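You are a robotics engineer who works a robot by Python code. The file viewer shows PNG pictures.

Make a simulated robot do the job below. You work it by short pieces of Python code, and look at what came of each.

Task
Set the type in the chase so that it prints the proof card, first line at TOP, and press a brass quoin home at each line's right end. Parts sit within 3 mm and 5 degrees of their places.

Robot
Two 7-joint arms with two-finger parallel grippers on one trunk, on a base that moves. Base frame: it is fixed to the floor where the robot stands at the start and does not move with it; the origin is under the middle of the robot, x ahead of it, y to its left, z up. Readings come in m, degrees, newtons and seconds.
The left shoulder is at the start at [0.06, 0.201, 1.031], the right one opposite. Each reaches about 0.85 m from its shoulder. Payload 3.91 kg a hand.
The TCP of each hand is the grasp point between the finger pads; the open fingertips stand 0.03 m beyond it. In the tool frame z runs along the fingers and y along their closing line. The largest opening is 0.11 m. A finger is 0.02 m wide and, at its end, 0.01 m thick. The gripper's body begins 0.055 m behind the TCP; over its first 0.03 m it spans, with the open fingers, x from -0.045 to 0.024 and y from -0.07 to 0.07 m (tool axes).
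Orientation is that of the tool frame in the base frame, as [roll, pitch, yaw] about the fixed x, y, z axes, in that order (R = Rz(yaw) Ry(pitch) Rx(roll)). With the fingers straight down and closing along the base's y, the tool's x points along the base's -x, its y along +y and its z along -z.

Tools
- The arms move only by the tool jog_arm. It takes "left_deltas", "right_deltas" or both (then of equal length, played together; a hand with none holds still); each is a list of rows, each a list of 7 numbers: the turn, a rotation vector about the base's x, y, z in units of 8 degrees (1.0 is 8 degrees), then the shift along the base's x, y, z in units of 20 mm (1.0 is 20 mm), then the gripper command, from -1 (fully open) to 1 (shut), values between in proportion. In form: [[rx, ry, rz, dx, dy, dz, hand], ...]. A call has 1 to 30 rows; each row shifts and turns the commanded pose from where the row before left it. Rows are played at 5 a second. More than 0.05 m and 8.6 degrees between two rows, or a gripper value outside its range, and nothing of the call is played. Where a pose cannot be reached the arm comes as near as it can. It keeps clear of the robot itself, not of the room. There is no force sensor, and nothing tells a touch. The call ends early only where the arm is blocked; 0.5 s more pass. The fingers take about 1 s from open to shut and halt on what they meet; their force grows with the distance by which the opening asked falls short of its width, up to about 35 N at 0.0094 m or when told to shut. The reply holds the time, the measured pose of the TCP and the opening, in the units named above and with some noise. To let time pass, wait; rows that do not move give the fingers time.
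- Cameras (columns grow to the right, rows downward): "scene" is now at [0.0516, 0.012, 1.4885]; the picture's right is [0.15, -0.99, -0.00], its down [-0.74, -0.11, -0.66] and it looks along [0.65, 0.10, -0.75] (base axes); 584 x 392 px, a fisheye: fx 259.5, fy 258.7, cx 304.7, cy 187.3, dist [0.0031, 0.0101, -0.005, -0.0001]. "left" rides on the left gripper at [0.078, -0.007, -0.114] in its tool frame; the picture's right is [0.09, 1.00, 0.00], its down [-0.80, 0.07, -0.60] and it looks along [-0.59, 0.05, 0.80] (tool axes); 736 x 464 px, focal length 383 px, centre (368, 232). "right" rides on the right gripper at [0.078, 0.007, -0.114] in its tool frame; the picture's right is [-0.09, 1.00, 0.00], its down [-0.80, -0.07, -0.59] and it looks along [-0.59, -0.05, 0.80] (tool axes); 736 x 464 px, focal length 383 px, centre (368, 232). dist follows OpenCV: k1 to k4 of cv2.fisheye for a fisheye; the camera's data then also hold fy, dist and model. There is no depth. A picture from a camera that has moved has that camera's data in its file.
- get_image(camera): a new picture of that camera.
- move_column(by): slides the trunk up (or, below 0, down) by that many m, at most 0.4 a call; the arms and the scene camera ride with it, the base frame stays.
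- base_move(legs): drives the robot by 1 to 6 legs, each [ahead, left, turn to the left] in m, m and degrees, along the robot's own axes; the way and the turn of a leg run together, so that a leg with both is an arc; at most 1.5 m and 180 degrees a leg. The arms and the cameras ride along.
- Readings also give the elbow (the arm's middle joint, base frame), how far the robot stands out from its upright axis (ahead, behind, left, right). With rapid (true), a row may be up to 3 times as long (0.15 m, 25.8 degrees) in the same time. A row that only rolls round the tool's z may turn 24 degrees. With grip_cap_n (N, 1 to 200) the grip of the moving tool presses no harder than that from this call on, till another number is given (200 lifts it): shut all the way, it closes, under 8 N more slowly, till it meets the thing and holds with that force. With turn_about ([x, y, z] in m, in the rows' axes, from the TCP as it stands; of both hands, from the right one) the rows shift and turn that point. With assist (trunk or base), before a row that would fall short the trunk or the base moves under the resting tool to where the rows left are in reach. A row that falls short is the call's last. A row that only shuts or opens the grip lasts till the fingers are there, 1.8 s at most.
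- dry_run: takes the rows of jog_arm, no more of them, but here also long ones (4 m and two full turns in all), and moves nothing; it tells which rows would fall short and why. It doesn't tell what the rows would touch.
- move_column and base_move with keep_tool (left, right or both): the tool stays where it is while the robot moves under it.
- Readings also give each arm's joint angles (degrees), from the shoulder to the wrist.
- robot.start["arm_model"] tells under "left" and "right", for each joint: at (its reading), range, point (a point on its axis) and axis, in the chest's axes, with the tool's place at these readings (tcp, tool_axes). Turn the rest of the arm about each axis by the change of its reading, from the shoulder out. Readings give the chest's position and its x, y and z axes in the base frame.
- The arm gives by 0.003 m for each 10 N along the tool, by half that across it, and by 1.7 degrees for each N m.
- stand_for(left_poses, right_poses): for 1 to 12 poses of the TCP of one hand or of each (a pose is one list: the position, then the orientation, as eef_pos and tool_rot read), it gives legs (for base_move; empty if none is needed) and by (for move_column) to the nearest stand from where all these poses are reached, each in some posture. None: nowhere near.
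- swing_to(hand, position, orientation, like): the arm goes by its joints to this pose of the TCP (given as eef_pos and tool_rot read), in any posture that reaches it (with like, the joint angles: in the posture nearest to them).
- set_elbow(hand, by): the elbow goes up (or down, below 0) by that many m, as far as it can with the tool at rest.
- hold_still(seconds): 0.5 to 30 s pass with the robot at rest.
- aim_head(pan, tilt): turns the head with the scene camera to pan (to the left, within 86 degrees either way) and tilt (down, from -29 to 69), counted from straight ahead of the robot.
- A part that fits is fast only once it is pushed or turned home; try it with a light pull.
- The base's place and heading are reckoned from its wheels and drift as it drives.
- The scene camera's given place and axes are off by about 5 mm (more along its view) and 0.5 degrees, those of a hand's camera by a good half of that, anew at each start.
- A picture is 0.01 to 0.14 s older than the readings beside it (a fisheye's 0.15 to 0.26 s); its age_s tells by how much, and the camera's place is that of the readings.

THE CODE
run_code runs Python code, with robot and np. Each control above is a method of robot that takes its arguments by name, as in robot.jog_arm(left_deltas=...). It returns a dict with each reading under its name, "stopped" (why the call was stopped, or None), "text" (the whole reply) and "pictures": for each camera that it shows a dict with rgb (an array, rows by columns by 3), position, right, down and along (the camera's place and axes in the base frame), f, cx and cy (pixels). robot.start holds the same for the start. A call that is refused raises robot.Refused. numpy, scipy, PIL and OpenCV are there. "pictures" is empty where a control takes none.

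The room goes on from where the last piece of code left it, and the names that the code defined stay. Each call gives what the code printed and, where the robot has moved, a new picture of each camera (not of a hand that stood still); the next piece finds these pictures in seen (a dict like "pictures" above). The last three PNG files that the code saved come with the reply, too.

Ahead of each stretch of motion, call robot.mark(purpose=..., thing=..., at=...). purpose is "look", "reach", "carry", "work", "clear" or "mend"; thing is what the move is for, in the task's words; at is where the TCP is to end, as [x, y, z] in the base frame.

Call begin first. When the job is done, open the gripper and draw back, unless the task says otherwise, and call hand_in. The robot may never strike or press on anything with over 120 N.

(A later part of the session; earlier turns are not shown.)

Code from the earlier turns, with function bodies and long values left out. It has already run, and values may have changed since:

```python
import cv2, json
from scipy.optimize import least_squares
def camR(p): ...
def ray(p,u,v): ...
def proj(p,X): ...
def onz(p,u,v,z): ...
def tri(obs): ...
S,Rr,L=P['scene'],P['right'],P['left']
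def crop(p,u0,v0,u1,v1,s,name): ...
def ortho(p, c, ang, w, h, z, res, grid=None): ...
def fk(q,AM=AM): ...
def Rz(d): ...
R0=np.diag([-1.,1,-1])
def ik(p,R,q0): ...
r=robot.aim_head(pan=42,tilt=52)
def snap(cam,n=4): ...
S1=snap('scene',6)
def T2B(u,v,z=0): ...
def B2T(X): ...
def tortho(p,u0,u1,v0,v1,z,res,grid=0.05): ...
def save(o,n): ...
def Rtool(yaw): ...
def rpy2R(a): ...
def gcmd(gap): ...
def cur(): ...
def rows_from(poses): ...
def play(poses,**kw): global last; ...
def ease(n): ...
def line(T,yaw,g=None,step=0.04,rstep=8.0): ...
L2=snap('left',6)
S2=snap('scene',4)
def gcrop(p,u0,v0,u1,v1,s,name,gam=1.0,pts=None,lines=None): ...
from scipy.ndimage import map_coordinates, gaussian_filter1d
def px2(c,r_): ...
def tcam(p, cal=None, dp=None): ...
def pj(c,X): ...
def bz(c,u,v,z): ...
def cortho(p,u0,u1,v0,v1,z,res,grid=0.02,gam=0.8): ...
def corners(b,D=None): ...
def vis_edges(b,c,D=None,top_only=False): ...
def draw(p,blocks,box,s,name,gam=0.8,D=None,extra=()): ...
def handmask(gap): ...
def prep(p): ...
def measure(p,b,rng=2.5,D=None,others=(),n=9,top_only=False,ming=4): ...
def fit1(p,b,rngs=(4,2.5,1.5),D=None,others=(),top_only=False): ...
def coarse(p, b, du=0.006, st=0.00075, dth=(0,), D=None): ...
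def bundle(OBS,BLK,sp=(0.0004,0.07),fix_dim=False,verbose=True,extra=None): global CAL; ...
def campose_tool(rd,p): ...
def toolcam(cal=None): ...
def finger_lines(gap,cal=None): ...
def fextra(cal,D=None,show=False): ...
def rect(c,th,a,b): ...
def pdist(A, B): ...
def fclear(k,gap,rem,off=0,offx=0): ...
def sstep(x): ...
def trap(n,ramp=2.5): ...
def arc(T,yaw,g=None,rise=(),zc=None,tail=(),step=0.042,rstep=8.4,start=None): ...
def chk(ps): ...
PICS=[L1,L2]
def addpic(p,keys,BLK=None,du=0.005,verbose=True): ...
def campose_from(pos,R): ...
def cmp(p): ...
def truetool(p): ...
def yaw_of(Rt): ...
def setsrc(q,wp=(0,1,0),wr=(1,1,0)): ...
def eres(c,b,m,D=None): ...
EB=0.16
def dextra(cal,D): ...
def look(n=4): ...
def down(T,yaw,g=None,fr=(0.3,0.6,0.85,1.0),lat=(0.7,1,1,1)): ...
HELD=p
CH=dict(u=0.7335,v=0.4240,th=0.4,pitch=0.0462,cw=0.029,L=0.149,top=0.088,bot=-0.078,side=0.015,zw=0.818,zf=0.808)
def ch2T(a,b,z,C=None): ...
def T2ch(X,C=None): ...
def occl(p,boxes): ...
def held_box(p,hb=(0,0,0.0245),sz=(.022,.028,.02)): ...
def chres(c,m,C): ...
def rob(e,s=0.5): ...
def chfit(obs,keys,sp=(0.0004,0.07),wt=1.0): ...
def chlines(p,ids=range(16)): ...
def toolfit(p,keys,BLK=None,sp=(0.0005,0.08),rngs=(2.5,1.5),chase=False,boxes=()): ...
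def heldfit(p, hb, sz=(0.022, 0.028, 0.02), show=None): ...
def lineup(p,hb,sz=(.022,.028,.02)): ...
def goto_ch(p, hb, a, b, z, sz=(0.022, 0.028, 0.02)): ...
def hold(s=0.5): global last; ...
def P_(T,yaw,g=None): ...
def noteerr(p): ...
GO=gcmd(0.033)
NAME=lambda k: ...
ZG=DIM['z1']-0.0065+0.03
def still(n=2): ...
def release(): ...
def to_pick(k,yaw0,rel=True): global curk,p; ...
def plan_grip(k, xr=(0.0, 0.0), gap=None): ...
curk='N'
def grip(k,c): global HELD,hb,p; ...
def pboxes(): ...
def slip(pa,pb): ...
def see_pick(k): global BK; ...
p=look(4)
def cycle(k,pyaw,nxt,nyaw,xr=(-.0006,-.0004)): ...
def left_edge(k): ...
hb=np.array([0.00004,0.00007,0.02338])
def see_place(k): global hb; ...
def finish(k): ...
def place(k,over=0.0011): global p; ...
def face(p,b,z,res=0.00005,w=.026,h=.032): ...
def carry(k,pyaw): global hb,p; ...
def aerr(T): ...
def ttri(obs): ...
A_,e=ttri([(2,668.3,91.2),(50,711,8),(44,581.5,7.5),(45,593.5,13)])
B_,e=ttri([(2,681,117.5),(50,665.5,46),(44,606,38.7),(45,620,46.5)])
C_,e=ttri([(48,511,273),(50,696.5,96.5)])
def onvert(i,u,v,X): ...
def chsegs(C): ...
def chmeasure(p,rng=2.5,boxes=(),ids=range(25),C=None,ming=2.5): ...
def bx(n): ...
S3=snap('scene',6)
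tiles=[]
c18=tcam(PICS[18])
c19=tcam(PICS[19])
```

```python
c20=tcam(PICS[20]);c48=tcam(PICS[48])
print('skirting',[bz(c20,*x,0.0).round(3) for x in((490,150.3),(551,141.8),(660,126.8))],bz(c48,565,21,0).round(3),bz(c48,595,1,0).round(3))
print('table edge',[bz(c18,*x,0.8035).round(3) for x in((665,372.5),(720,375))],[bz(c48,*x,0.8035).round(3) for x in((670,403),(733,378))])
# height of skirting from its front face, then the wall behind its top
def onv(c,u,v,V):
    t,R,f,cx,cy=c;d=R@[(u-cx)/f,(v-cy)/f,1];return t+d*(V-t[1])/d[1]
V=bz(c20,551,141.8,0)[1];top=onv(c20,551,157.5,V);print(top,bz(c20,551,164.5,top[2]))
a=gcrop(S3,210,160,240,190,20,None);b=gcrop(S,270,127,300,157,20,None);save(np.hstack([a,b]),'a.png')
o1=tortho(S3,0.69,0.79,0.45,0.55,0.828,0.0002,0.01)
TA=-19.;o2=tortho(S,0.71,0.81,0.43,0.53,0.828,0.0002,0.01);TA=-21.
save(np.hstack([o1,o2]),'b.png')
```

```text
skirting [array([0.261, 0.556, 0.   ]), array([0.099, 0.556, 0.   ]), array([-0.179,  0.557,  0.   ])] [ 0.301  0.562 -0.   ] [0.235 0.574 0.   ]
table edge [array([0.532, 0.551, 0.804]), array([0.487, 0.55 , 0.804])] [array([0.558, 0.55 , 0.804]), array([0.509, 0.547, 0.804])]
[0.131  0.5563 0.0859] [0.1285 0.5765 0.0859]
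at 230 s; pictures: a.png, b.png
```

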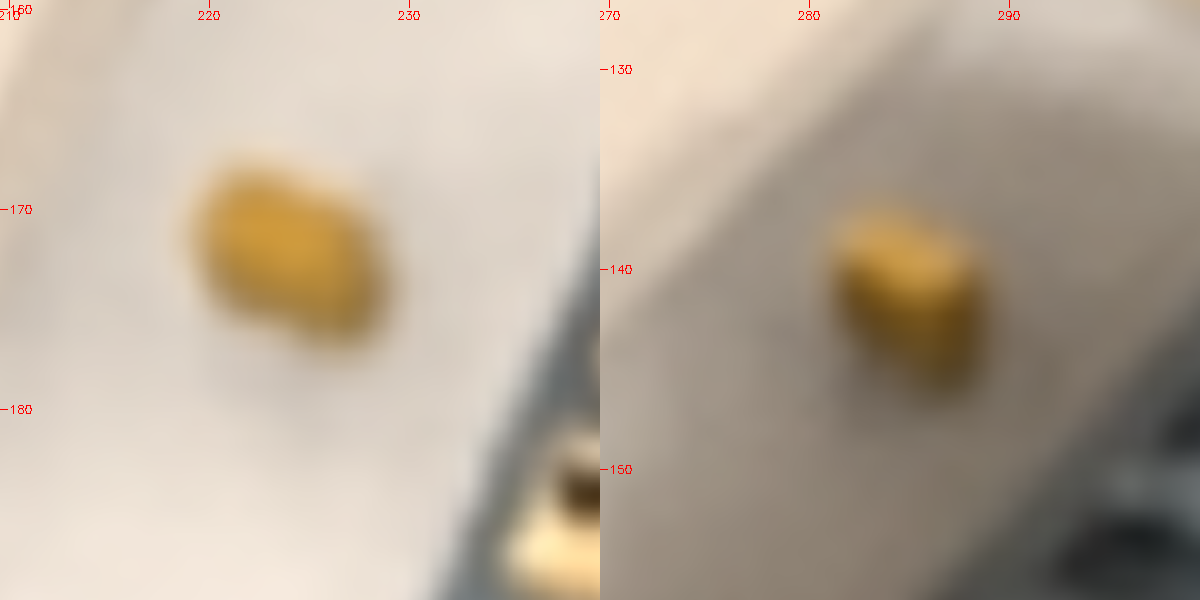

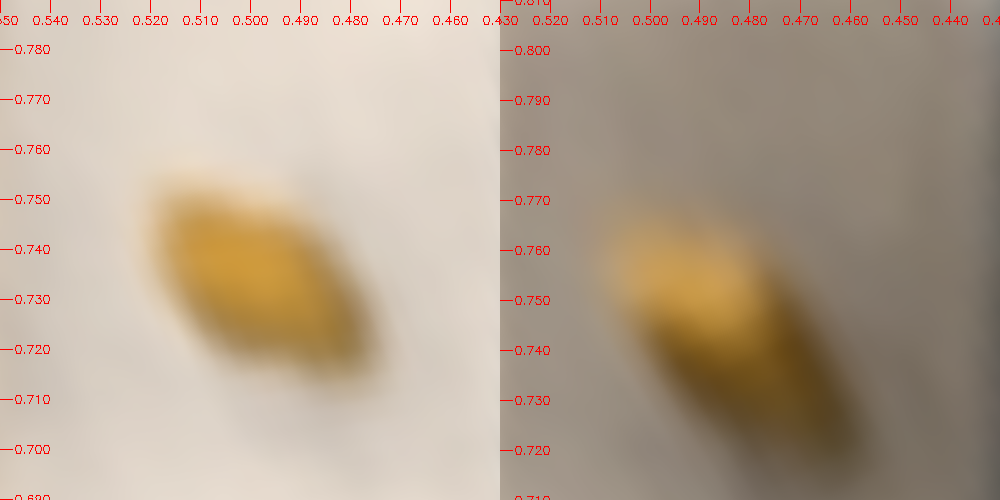

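```python
tc=toolcam()
def tb(u,v,ax,val):
    t,R,f,cx,cy=tc;d=R@[(u-cx)/f,(v-cy)/f,1];return (t+d*(val-t[ax])/d[ax]).round(4)
print('rail low',tb(95,276,2,-.055),tb(613,308,2,-.055))
for x in(0.02,0.024): print('rail up',x,tb(33,355,0,x),tb(668,387,0,x),'housing',tb(0,410,0,x),tb(710,463,0,x),tb(680,420,0,x))
def tool_outline(Sp,pos,R):
    ls=[]
    def box(x0,x1,y0,y1,z0,z1):
        X=np.array([[x,y,z] for x in(x0,x1) for y in(y0,y1) for z in(z0,z1)])@R.T+pos;q=proj(Sp,X)
        for i in range(8):
            for k in(1,2,4):
                if not i&k: ls.append((q[i],q[i|k]))
    box(-.045,.024,-.07,.07,-.085,-.055);box(.068,.088,-.027,.013,-.13,-.11);return ls
gcrop(S2,270,85,360,175,9,'a.png',lines=tool_outline(S2,np.array(L2['rd']['left_eef_pos']),rpy2R(L2['rd']['left_tool_rot'])))
a=gcrop(S1,320,50,430,175,6,None,lines=tool_outline(S1,np.array(r['left_eef_pos']),rpy2R(r['left_tool_rot'])));b=gcrop(S1,320,50,430,175,6,None)
save(np.hstack([a,b]),'b.png');gcrop(S2,270,85,360,175,9,'c.png')
```

```text
rail low [ 0.0216 -0.0556 -0.055 ] [ 0.0219  0.0556 -0.055 ]
rail up 0.02 [ 0.02   -0.0564 -0.073 ] [ 0.02    0.0579 -0.0727] housing [ 0.02   -0.0547 -0.0827] [ 0.02    0.0562 -0.086 ] [ 0.02    0.0559 -0.0791]
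rail up 0.024 [ 0.024  -0.053  -0.0757] [ 0.024   0.0538 -0.0754] housing [ 0.024  -0.0514 -0.0847] [ 0.024   0.0522 -0.0878] [ 0.024   0.052  -0.0813]
at 230 s; pictures: a.png, b.png, c.png
```

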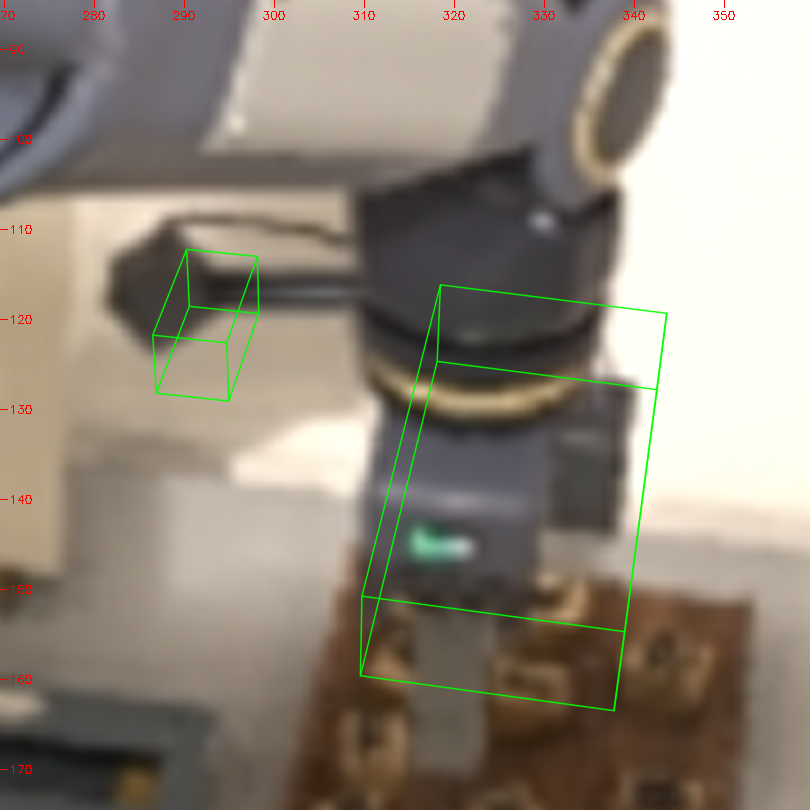

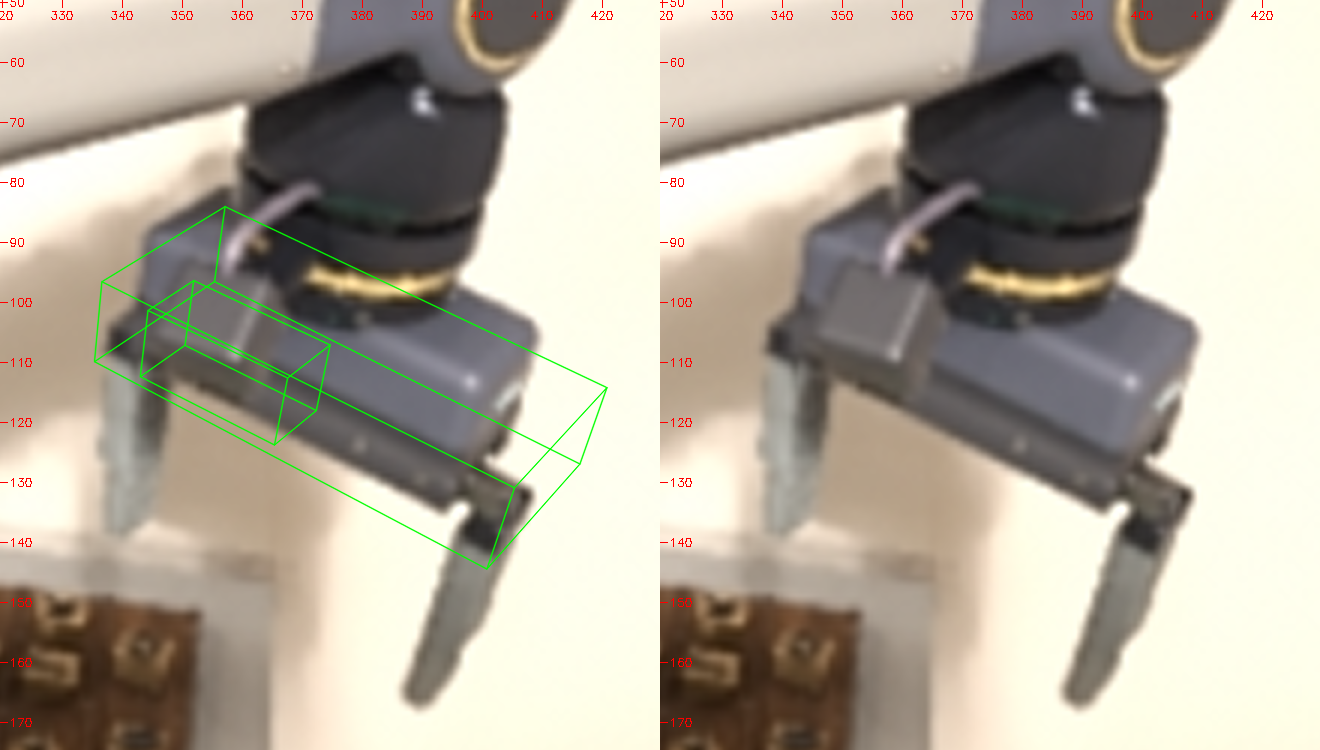

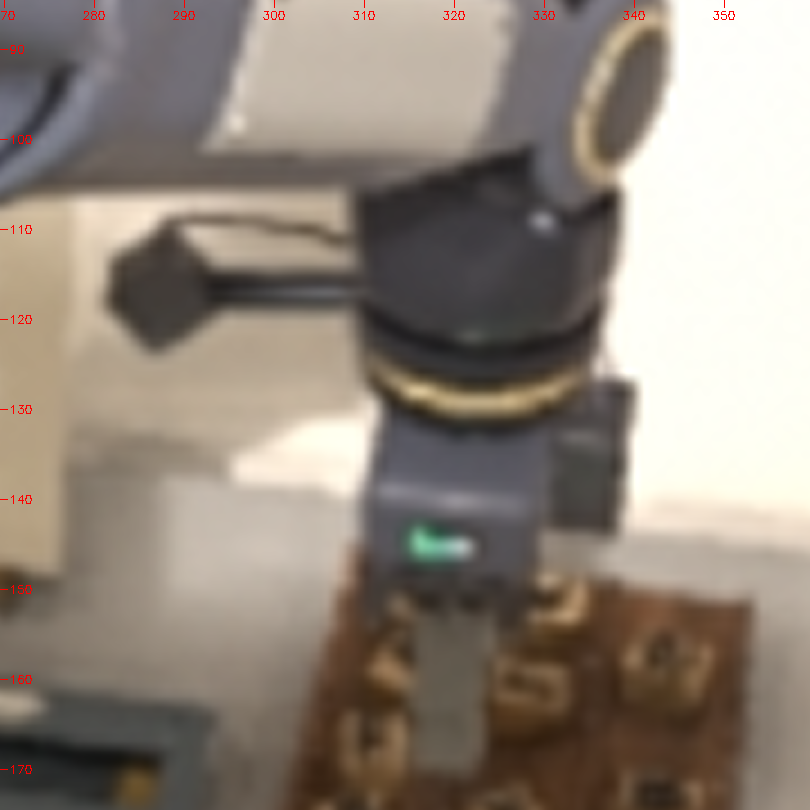

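```python
QD=dict(w=0.0158,d=0.028,z1=0.8278,z0=0.8035);QH=0.0243;QS=(0.0158,0.028,QH)
QP={'Q1':np.array([0.5674,0.284,-36.2]),'Q2':np.array([0.5844,0.4909,53.]),'Q3':np.array([0.736,0.492,72.])}
def qmeasure(p,b,D,rng,edges=((0,1),(1,2),(2,3),(3,0))):
    prep(p);c=tcam(p);C=corners(b,D);Q=pj(c,C);ts=np.arange(-rng-1,rng+1.01,0.25);out=[];f=p['rgb'].astype(float)
    for i,j in edges:
        dv=Q[j]-Q[i];dv/=np.linalg.norm(dv);nr=np.array([dv[1],-dv[0]])
        if nr@((Q[i]+Q[j])/2-Q[:4].mean(0))<0: nr=-nr
        for s in np.linspace(.15,.85,9):
            q=pj(c,C[i]+(C[j]-C[i])*s);pp=q+ts[:,None]*nr
            if not(4<q[0]<731 and 3<q[1]<460) or map_coordinates(p['mask'],pp.T[::-1],order=0,mode='nearest').any(): continue
            g=np.sqrt(sum(gaussian_filter1d(np.mean([map_coordinates(f[...,ch],(pp+k*dv).T[::-1],order=1,mode='nearest') for k in(-1,0,1)],0),2.4,order=1,mode='nearest')**2 for ch in range(3)))*4
            k=np.argmax((g*np.exp(-0.5*(ts/(rng*1.2))**2))[3:-3])+3
            while 0<k<len(g)-1 and max(g[k-1],g[k+1])>g[k]: k+=1 if g[k+1]>g[k-1] else -1
            if k<2 or k>len(g)-3 or g[k]<3: continue
            out.append((i,j,s,*(q+nr*(ts[k]+.25*0.5*(g[k-1]-g[k+1])/(g[k-1]-2*g[k]+g[k+1]-1e-9))),*nr,min(1,g[k]/10)))
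    return np.array(out).reshape(-1,8)
def qfit(p,b,D=None,rngs=(6,3,1.5),free=False):
    D=dict(D or QD);b0=np.array(b,float);D0=dict(D);c=tcam(p);x=np.zeros(5)
    un=lambda x:(b0+x[:3]*[.001,.001,1],dict(D0,w=D0['w']+x[3]*.001,z1=D0['z1']+x[4]*.001))
    for g in rngs:
        m=qmeasure(p,*un(x),g)
        r=least_squares(lambda x:np.r_[rob(eres(c,*(lambda a:(a[0],m,a[1]))(un(x)))-EB*m[:,7],.5),x*[.02,.02,.02]+x[:0].sum() if False else x*np.array([.02,.02,.02,.3 if free else 30,.1 if free else 30])],x);x=r.x
    return (*un(x),np.median(abs(r.fun[:-5])).round(2),len(m))
def qlines(p,b,D):
    q=pj(tcam(p),corners(b,D));return [(q[i],q[(i+1)%4]) for i in range(4)]
def to_quoin(k,h=0.016,rel=True,rise=(0.007,0.02)):
    global p,curq
    b=QP[k];yaw=b[2]+90;T=np.array([b[0],b[1],ZG+h])+(Rz(yaw)@R0)@[0.003,0,0];T=T-aerr(T);p0,y0=cur()
    if rel: robot.mark(purpose='clear',thing=NAME(curk),at=T2B(*p0).tolist());play([P_(p0,y0,GO)])
    ps=arc(T,yaw,gcmd(0.036),rise=rise,zc=ZG+0.04,tail=(0.008,0.003));ps+=[ps[-1]]*2;chk(ps);curq=k
    robot.mark(purpose='reach',thing='brass quoin',at=T2B(b[0],b[1],ZG).tolist())
    play(ps);p=look(4);p['dp']=np.zeros(6)
    b2,D,e,n=qfit(p,b,free=True);print('free',b2,D,e,n)
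    b2,D,e,n=qfit(p,b2,rngs=(3,1.5));print(b2,((b2-b)*[1e3,1e3,1]).round(1),e,n);QP[k]=b2
    gcrop(p,260,80,470,260,5,'a.png',0.8,lines=qlines(p,b2,QD))
to_quoin('Q1')
```

```text
t 230.5 T [0.732  0.3028 0.85  ] err mm [-1.2 -0.5  0.3] deg [0.2  0.2  0.01] gap 0.033 stop None
t 233.1 T [0.5646 0.2797 0.8678] err mm [-1.6 -1.4  2.1] deg [-0.16  0.12  0.1 ] gap 0.0362 stop None
free [  0.5665   0.284  -36.9035] {'w': np.float64(0.01580619792956553), 'd': 0.028, 'z1': np.float64(0.8285760820002076), 'z0': 0.8035} 0.12 36
[  0.5667   0.2844 -36.8114] [-0.7  0.4 -0.6] 0.15 36
at 233 s; pictures: scene, left, a.png
```

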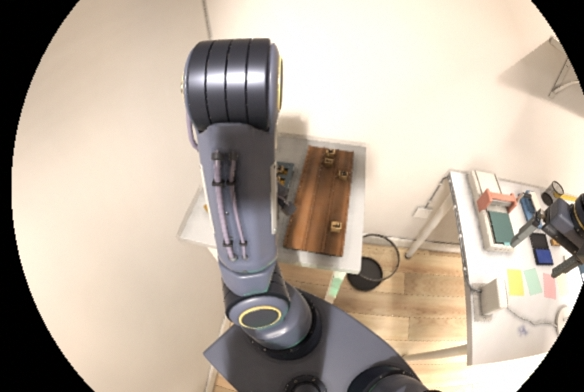

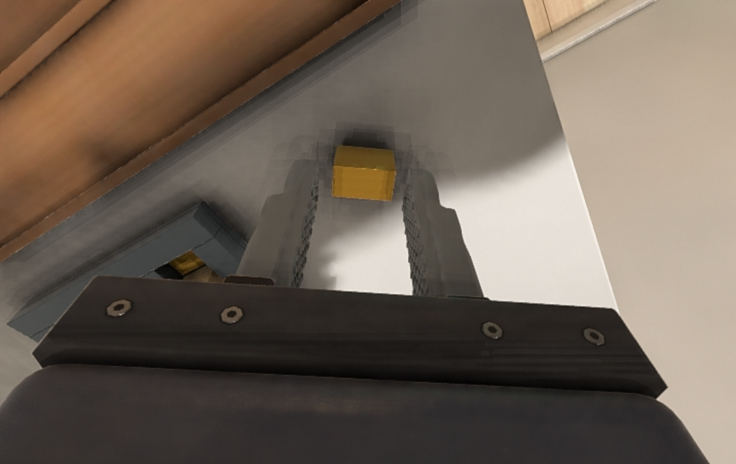

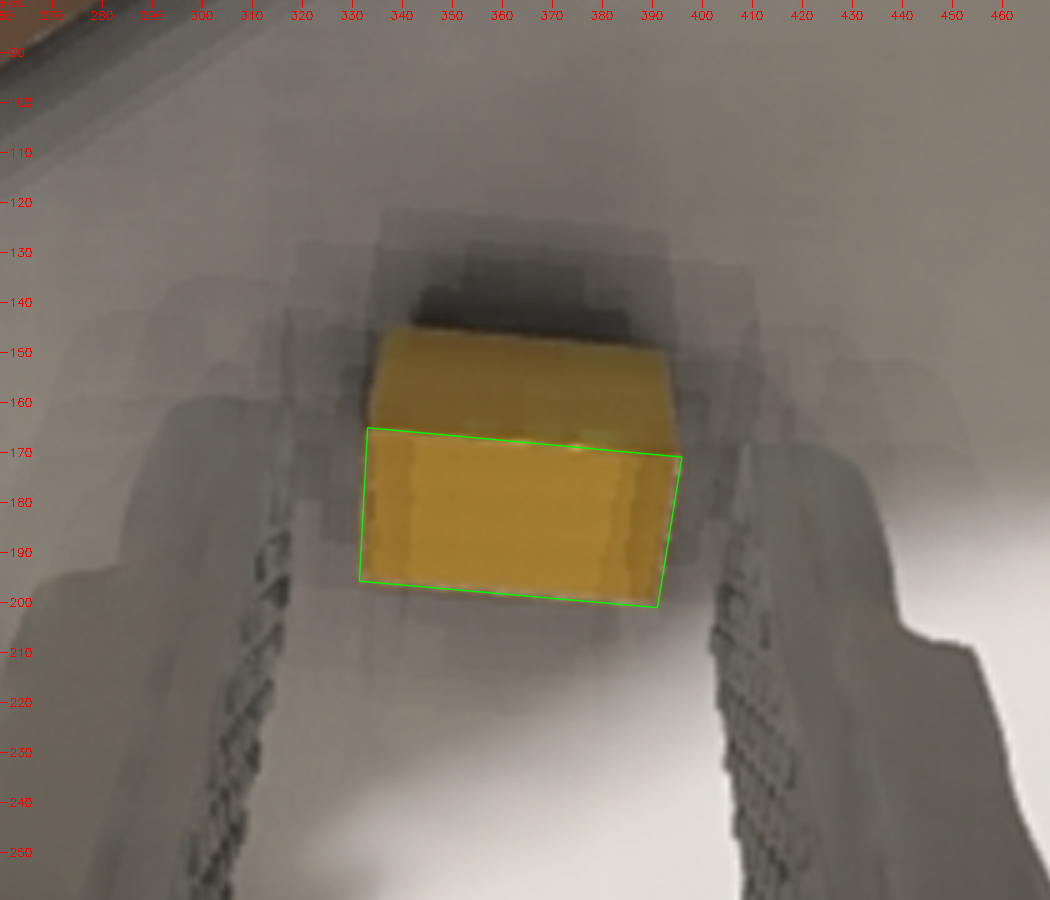

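```python
GQ=gcmd(0.018)
def qheld(p,hb0):
    # top face of the held quoin, in the tool frame
    t,Rt=truetool(p);X=t+Rt@hb0;b=np.r_[X[:2],yaw_of(Rt)-90]
    b2,D,e,n=qfit(p,b,dict(QD,z1=X[2]),rngs=(4,2,1.5));return Rt.T@(np.r_[b2[:2],X[2]]-t),b2,D,e,n
def qgrip(k):
    global p,hb,HELD
    t,Rt=truetool(p);p0,y0=cur();b=QP[k];dy=(b[2]+90-yaw_of(Rt)+90)%180-90
    T=p0+np.array([b[0],b[1],QD['z1']-0.0085+0.03])+Rt@[0.003,0,0]-t
    play([P_(p0+(T-p0)*[1,1,f],y0+dy) for f in(0.15,0.45,0.8,1.0)]+[P_(T,y0+dy,GQ)]);p=look(4);HELD=p
    t,Rt=truetool(p);b2,D,e,n=qfit(p,b,rngs=(5,2.5,1.5));hb=Rt.T@(np.r_[b2[:2],QD['z1']]-t);print('held',(hb*1e3).round(2),e,n,b2)
    gcrop(p,290,130,440,240,6,'a.png',0.8,lines=qlines(p,b2,QD))
    assert 0.024<last['left_finger_gap']<0.0283
BQ=-0.1414
def qsee(ln,name='c.png'):
    print('fit',toolfit(p,[],chase=True,boxes=[held_box(p,hb,QS)]+pboxes(),sp=(.0008,.08),rngs=(4,2.5,1.5)),'arm err',noteerr(p))
    h2,b2,D,e,n=qheld(p,hb);ab,z,yw=lineup(p,hb,QS)
    print('in grip',((h2-hb)*1e3).round(2),e,n,'across %.2f along %.2f bottom above floor %.2f yaw %.2f'%((ab[0]-ln*CH['pitch'])*1e3,(ab[1]-BQ)*1e3,(z-CH['zf'])*1e3,yw))
    gcrop(p,250,90,480,270,5,name,0.7,lines=chlines(p)+qlines(p,b2,D))
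def qcarry(ln):
    global p
    yaw=90+CH['th'];Rt=Rz(yaw)@R0
    T=ch2T(ln*CH['pitch'],BQ-0.0005,CH['zw']+0.0055)-Rt@(hb+[0,0,QH]);Tf=T-[0,0,.016];T=T-aerr(T)
    ps=arc(T,yaw,rise=(0.008,0.024,0.040),zc=ZG+0.054,tail=(0.020,0.011,0.003));ps+=[ps[-1]]*2
    chk(ps);robot.mark(purpose='carry',thing='brass quoin',at=T2B(*Tf).tolist())
    play(ps);p=look(6);qsee(ln)
qgrip('Q1');qcarry(-1)
```

```text
t 235.2 T [0.5645 0.2843 0.848 ] err mm [-2.   1.   0.8] deg [-0.04  0.28 -0.1 ] gap 0.0274 stop None
held [-1.95 -1.7  20.19] 0.16 17 [  0.567    0.2848 -37.1026]
t 238.1 T [0.6862 0.2794 0.8672] err mm [ 0.7 -1.4  0.1] deg [0.1  0.2  0.09] gap 0.0274 stop None
fit (array([ 0.27,  0.22,  0.89,  0.02, -0.05,  0.02]), np.float64(0.18), 96) arm err [ 1.  -1.2  1.1]
in grip [ 0.02  0.   -0.  ] 0.23 17 across 1.16 along -1.78 bottom above floor 15.66 yaw 90.09
at 238 s; pictures: scene, left, a.png, c.png
```

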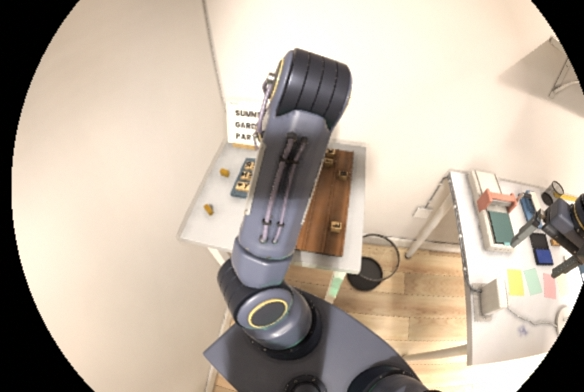

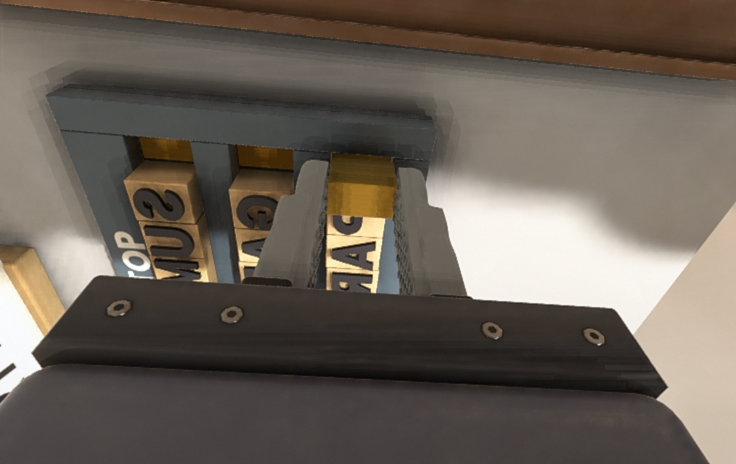

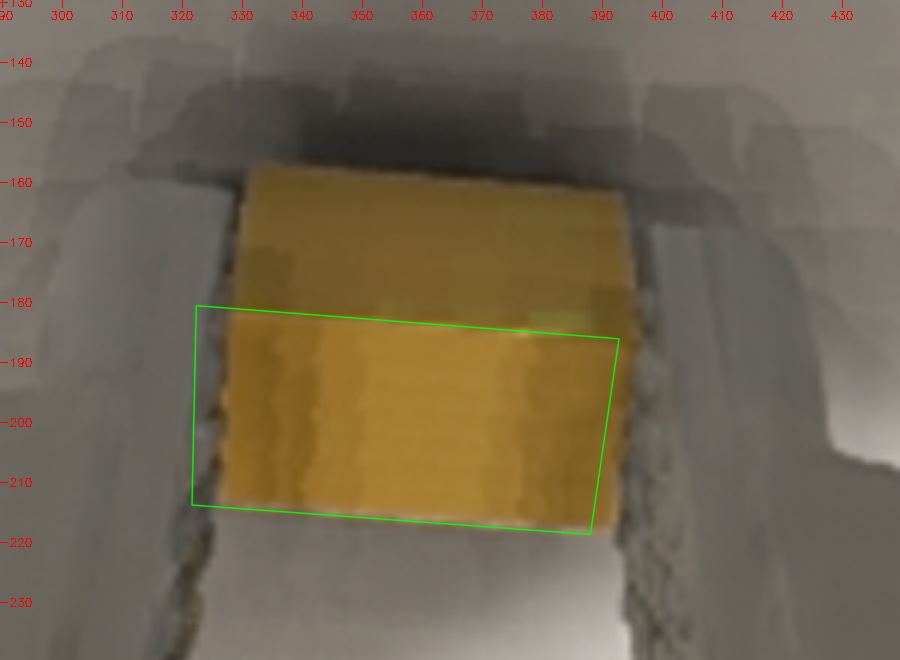

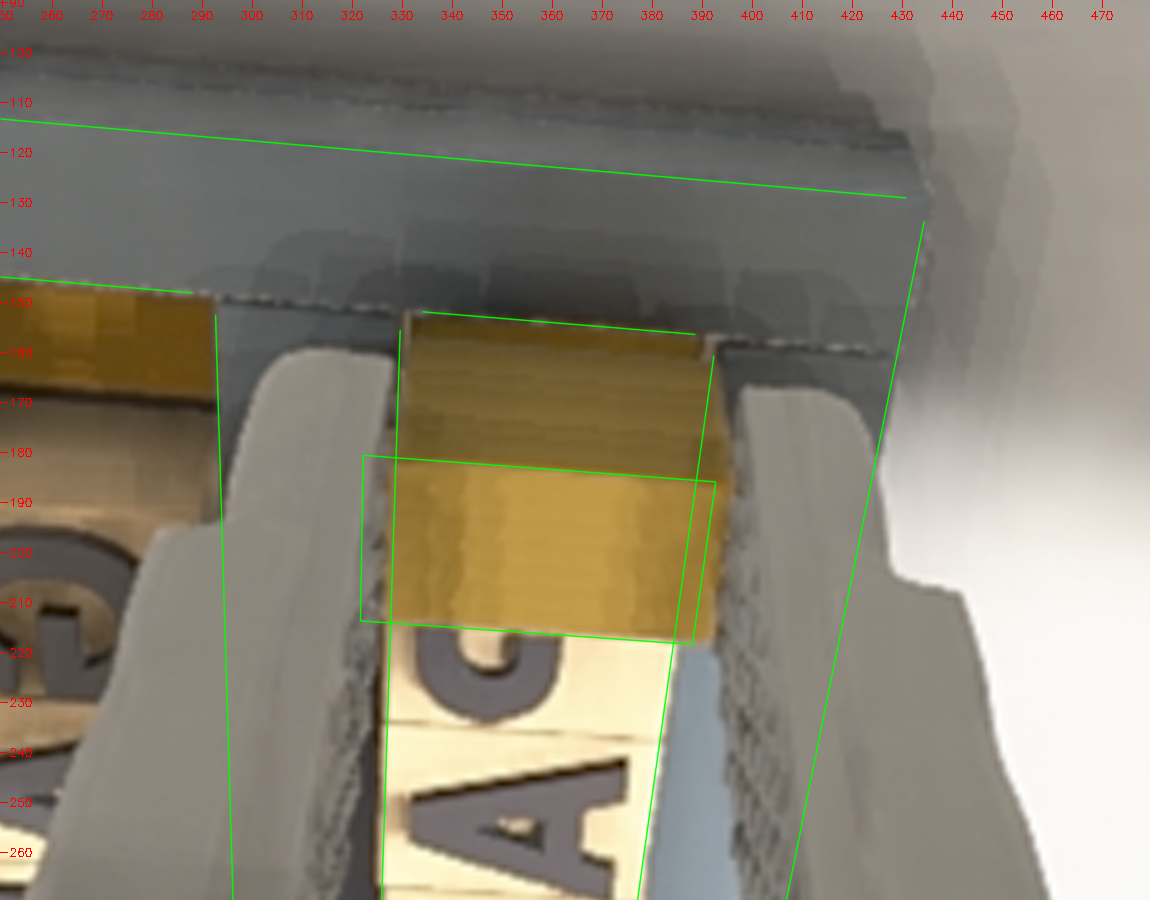

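```python
hb[1]=0.00005
def qheld(p,hb0):
    t,Rt=truetool(p);X=t+Rt@hb0;b=np.r_[X[:2],yaw_of(Rt)-90];D=dict(QD,z1=X[2]);c=tcam(p);ex=Rt[:2,0];x=0.
    for g in(4,2,1.5):
        m=qmeasure(p,b+np.r_[ex*x*1e-3,0],D,g,edges=((1,2),(3,0)))
        r=least_squares(lambda y:rob(eres(c,b+np.r_[ex*y[0]*1e-3,0],m,D)-EB*m[:,7]),[x]);x=r.x[0]
    return hb0+[x*1e-3,0,0],b+np.r_[ex*x*1e-3,0],D,np.median(abs(r.fun)).round(2),len(m)
hb=qheld(HELD,hb)[0];print(hb);qsee(-1)
def qdown(ln,zs):
    ab,z,yw=lineup(p,hb,QS);a=ln*CH['pitch'];aa=a+np.clip(0.3*(a-ab[0]),-.0002,.0002);yy=cur()[1]-(yw-90)
    return [P_(goto_ch(p,hb,aa,BQ+0.0002,CH['zf']+z,QS),yy) for z in zs]
robot.mark(purpose='work',thing='brass quoin',at=T2B(*(ch2T(-CH['pitch'],BQ-0.002,CH['zf']+QH+hb[2]))).tolist())
PH=p
play(qdown(-1,(.0145,.0115,.008,.005,.002,0,0)));p=look(6);qsee(-1)
```

```text
[-0.002   0.0001  0.0202]
fit (array([ 0.27,  0.22,  0.89,  0.02, -0.05,  0.02]), np.float64(0.18), 96) arm err [ 1.  -1.2  1.1]
in grip [0.04 0.   0.  ] 0.21 18 across -0.60 along -1.78 bottom above floor 15.66 yaw 90.09
t 239.6 T [0.6865 0.2809 0.8554] err mm [ 0.2 -1.9  4. ] deg [0.   0.1  0.08] gap 0.0274 stop None
fit (array([ 0.2 ,  0.47,  1.38,  0.04, -0.06,  0.02]), np.float64(0.21), 101) arm err [ 0.5 -1.3  5.4]
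in grip [-0.1  0.   0. ] 0.11 18 across -0.21 along -0.03 bottom above floor 4.37 yaw 90.03
at 240 s; pictures: scene, left, c.png
```

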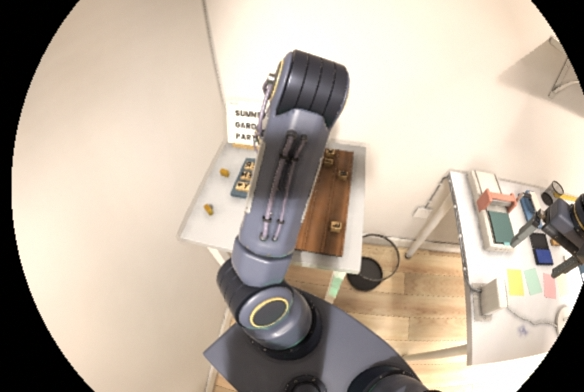

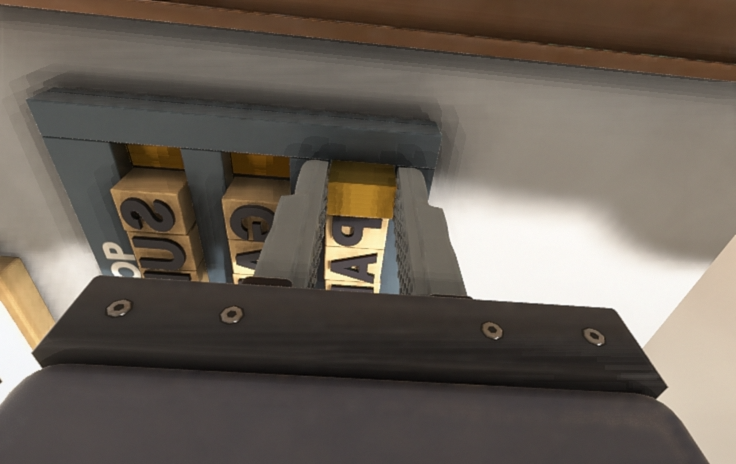

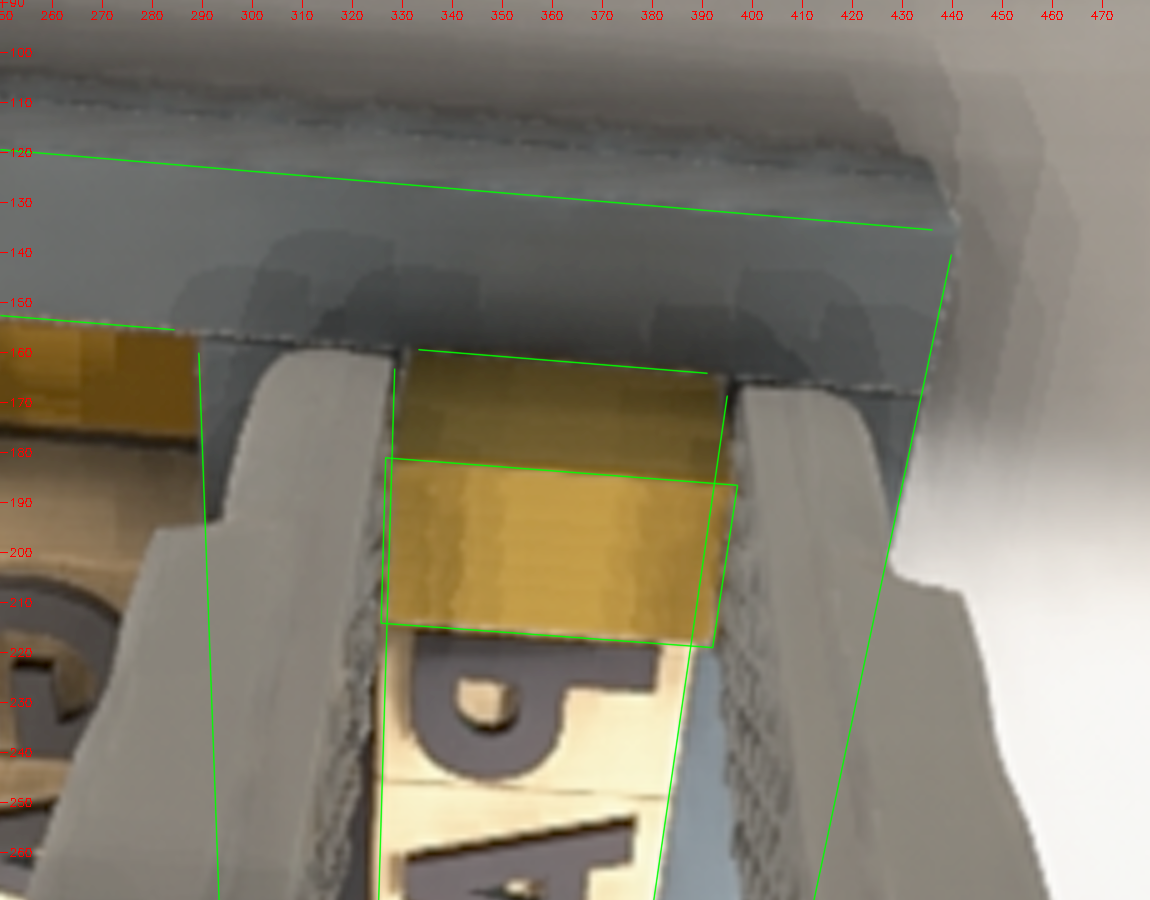

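```python
p0,y0=cur()
play([P_(p0-[0,0,d],y0) for d in(.002,.004,.006,.006)]);p=look(6);qsee(-1)
```

```text
t 240.5 T [0.6864 0.2806 0.855 ] err mm [ 0.1 -2.1  9.6] deg [ 0.3  -0.2   0.08] gap 0.0271 stop None
fit (array([ 0.31,  0.47,  1.35,  0.04, -0.06,  0.02]), np.float64(0.21), 97) arm err [ 0.5 -1.6 11. ]
in grip [-0.31  0.    0.  ] 0.16 18 across 0.00 along -0.12 bottom above floor 3.95 yaw 90.07
at 241 s; pictures: scene, c.png
```

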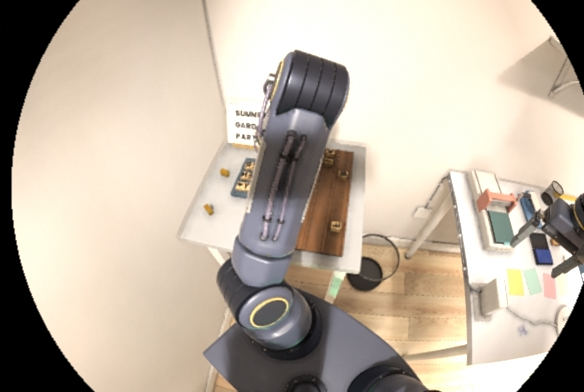

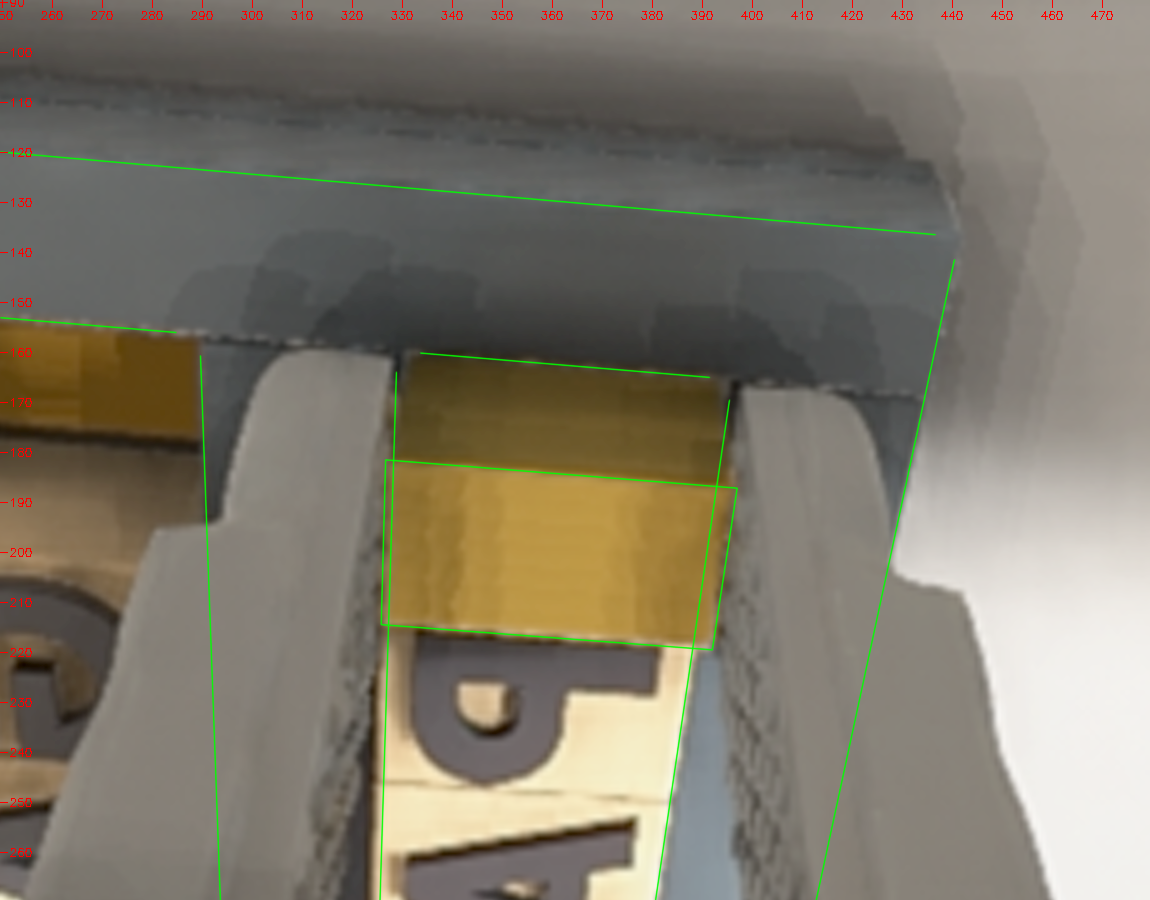

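```python
def onvert(i,u,v,X):
    c=tcam(PICS[i]);zs=np.arange(0.79,0.83,0.0001);q=pj(c,np.c_[np.tile(X[:2],(len(zs),1)),zs]);d=np.linalg.norm(q-[u,v],axis=1);return zs[d.argmin()].round(4),d.min().round(1)
X=bz(tcam(PICS[5]),190.5,65.5,CH['zw']);print(onvert(5,204.5,57,X))
# quoin foot lies in its end plane: end plane through A_,B_
def onplane(i,u,v,P0,n):
    t,R,f,cx,cy=tcam(PICS[i]);d=R@[(u-cx)/f,(v-cy)/f,1];return t+d*((P0-t)@n)/(d@n)
n=np.r_[(C_-B_)[:2],0];n/=np.linalg.norm(n);e=np.r_[(B_-A_)[:2],0];e/=np.linalg.norm(e)
for i,u,v in((50,631.7,35),(50,633,24),(50,651,8),(50,668,0.5),(2,634.5,80),(2,640,90),(2,655,103),(44,556.5,0.5),(45,565,3.5)):
    X=onplane(i,u,v,A_,n);print(i,u,v,'w %.1f z %.4f'%((X-A_)@e*1e3,X[2]))
a=gcrop(PICS[50],615,0,700,90,7,None,.7);b=gcrop(PICS[2],620,50,705,140,7,None,.7);save(np.hstack([a,b]),'a.png')
gcrop(PICS[5],175,40,255,90,10,'b.png',.8)
```

```text
(np.float64(0.8016), np.float64(0.5))
50 631.7 35 w 16.3 z 0.8068
50 633 24 w 12.3 z 0.8007
50 651 8 w 4.7 z 0.8005
50 668 0.5 w 0.7 z 0.8050
2 634.5 80 w 5.3 z 0.7983
2 640 90 w 11.7 z 0.7986
2 655 103 w 16.2 z 0.8081
44 556.5 0.5 w 1.2 z 0.8046
45 565 3.5 w -0.9 z 0.8077
at 241 s; pictures: a.png, b.png
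```

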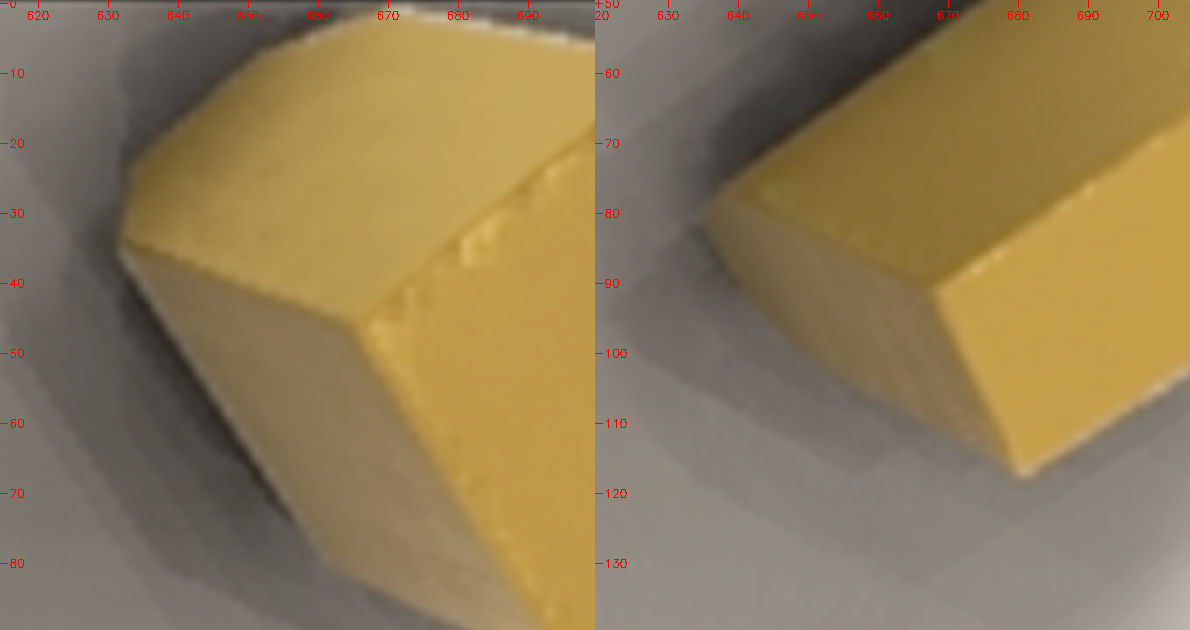

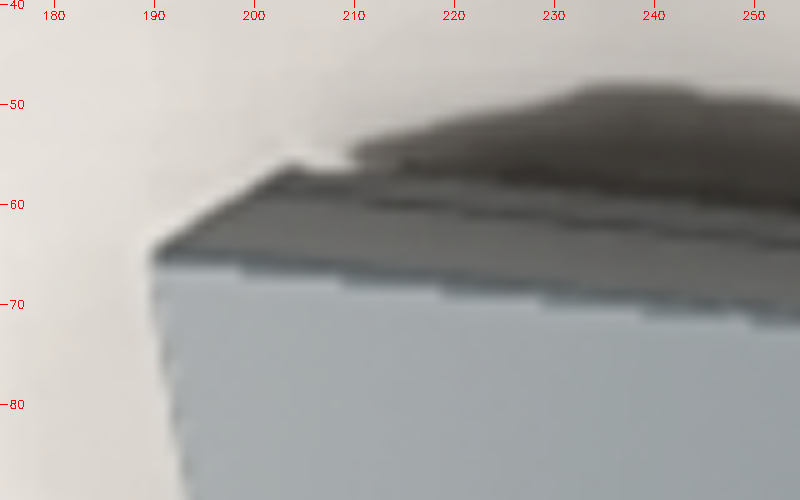

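```python
QH=0.0279;QS=(0.0158,0.028,QH);QD['z0']=0.800
p0,y0=cur();PP=p
play([P_(p0+[0,0,d],y0) for d in(.005,.0095,.0122,.0122)]);p=look(6);qsee(-1)
```

```text
t 241.5 T [0.6859 0.2831 0.8579] err mm [-0.4  0.4  0.3] deg [ 0.2  -0.1   0.08] gap 0.0274 stop None
fit (array([ 0.44, -0.79,  0.28, -0.02, -0.05,  0.01]), np.float64(0.2), 101) arm err [ 0.1 -0.5  0.6]
in grip [-0.44  0.    0.  ] 0.14 18 across -0.45 along 0.91 bottom above floor 2.10 yaw 90.03
at 241 s; pictures: scene, c.png
```

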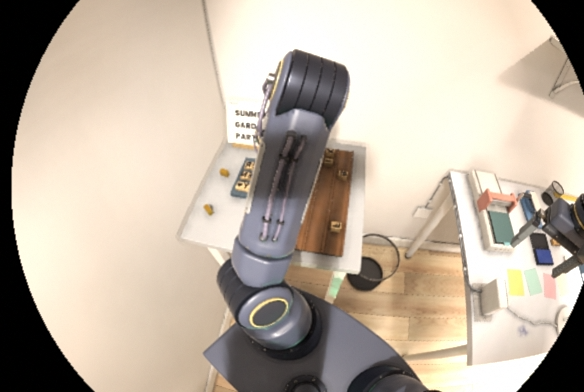

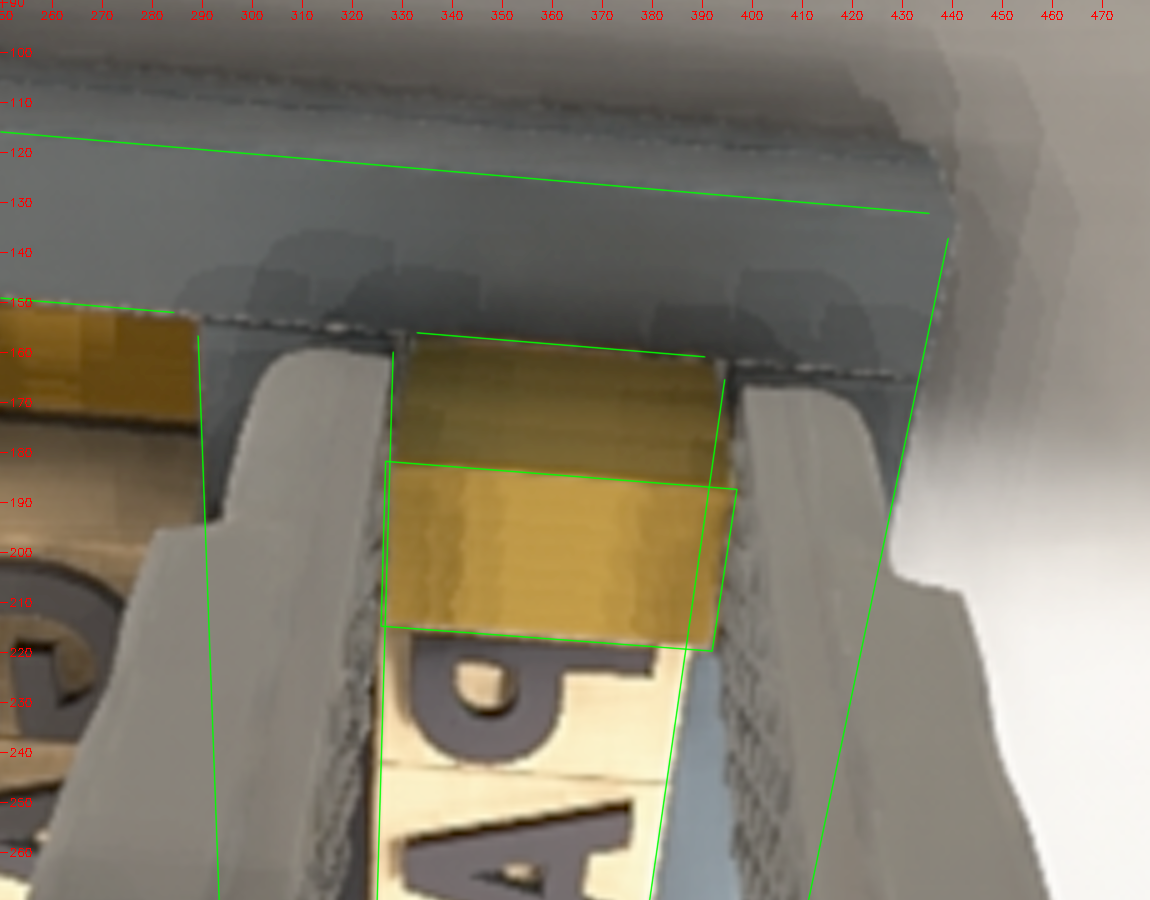

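```python
iH=[i for i,q in enumerate(PICS) if q is HELD][0];HV=PICS[iH-1]
for q in(HV,HELD): print(toolfit(q,[],chase=True,boxes=pboxes(),sp=(.0008,.06),rngs=(5,2.5,1.5)),truetool(q)[0])
print(qfit(HV,QP['Q1'],free=True))
a=gcrop(HELD,0,180,280,360,4.5,'a.png',0.7,lines=chlines(HELD))
# side of the chase, rectified on its outer planes
def sideview(p,plane,s0,s1,z0=0.796,z1=0.822,res=0.00005):
    zz=np.arange(z1,z0,-res);ss=np.linspace(s0,s1,300);Z,S_=np.meshgrid(zz,ss,indexing='ij')
    X=ch2T(S_,np.full_like(S_,plane[1]),Z) if plane[0]=='b' else ch2T(np.full_like(S_,plane[1]),S_,Z)
    q=pj(tcam(p),X).astype(np.float32);o=cv2.remap(p['rgb'],q[...,0],q[...,1],cv2.INTER_CUBIC);o=(255*(o/255.)**.6).astype(np.uint8)
    for z in np.arange(.798,.822,.002): j=int((z1-z)/res);cv2.line(o,(0,j),(10,j),(255,0,0));cv2.putText(o,'%.3f'%z,(12,j+4),0,.4,(255,0,0))
    return o
iT=44
save(np.hstack([sideview(PICS[2],('a',CH['bot']),-0.16,-0.06),sideview(PICS[iT],('a',CH['bot']),-0.16,-0.06),sideview(HV,('a',CH['bot']),-0.165,-0.14),sideview(HV,('b',-CH['L']-CH['side']),-0.07,0.0),sideview(PICS[5],('b',CH['side']),-0.07,0.03)]),'b.png')
```

```text
(array([ 0.26, -0.07,  0.16, -0.  , -0.01,  0.01]), np.float64(0.27), 36) [0.5648 0.2796 0.868 ]
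(array([ 0.59,  0.03,  0.72,  0.  , -0.02,  0.  ]), np.float64(0.11), 24) [0.5651 0.2843 0.8487]
(array([  0.5667,   0.2839, -36.8988]), {'w': np.float64(0.015804789090601755), 'd': 0.028, 'z1': np.float64(0.8287824353385157), 'z0': 0.8}, np.float64(0.12), 36)
at 241 s; pictures: a.png, b.png
```

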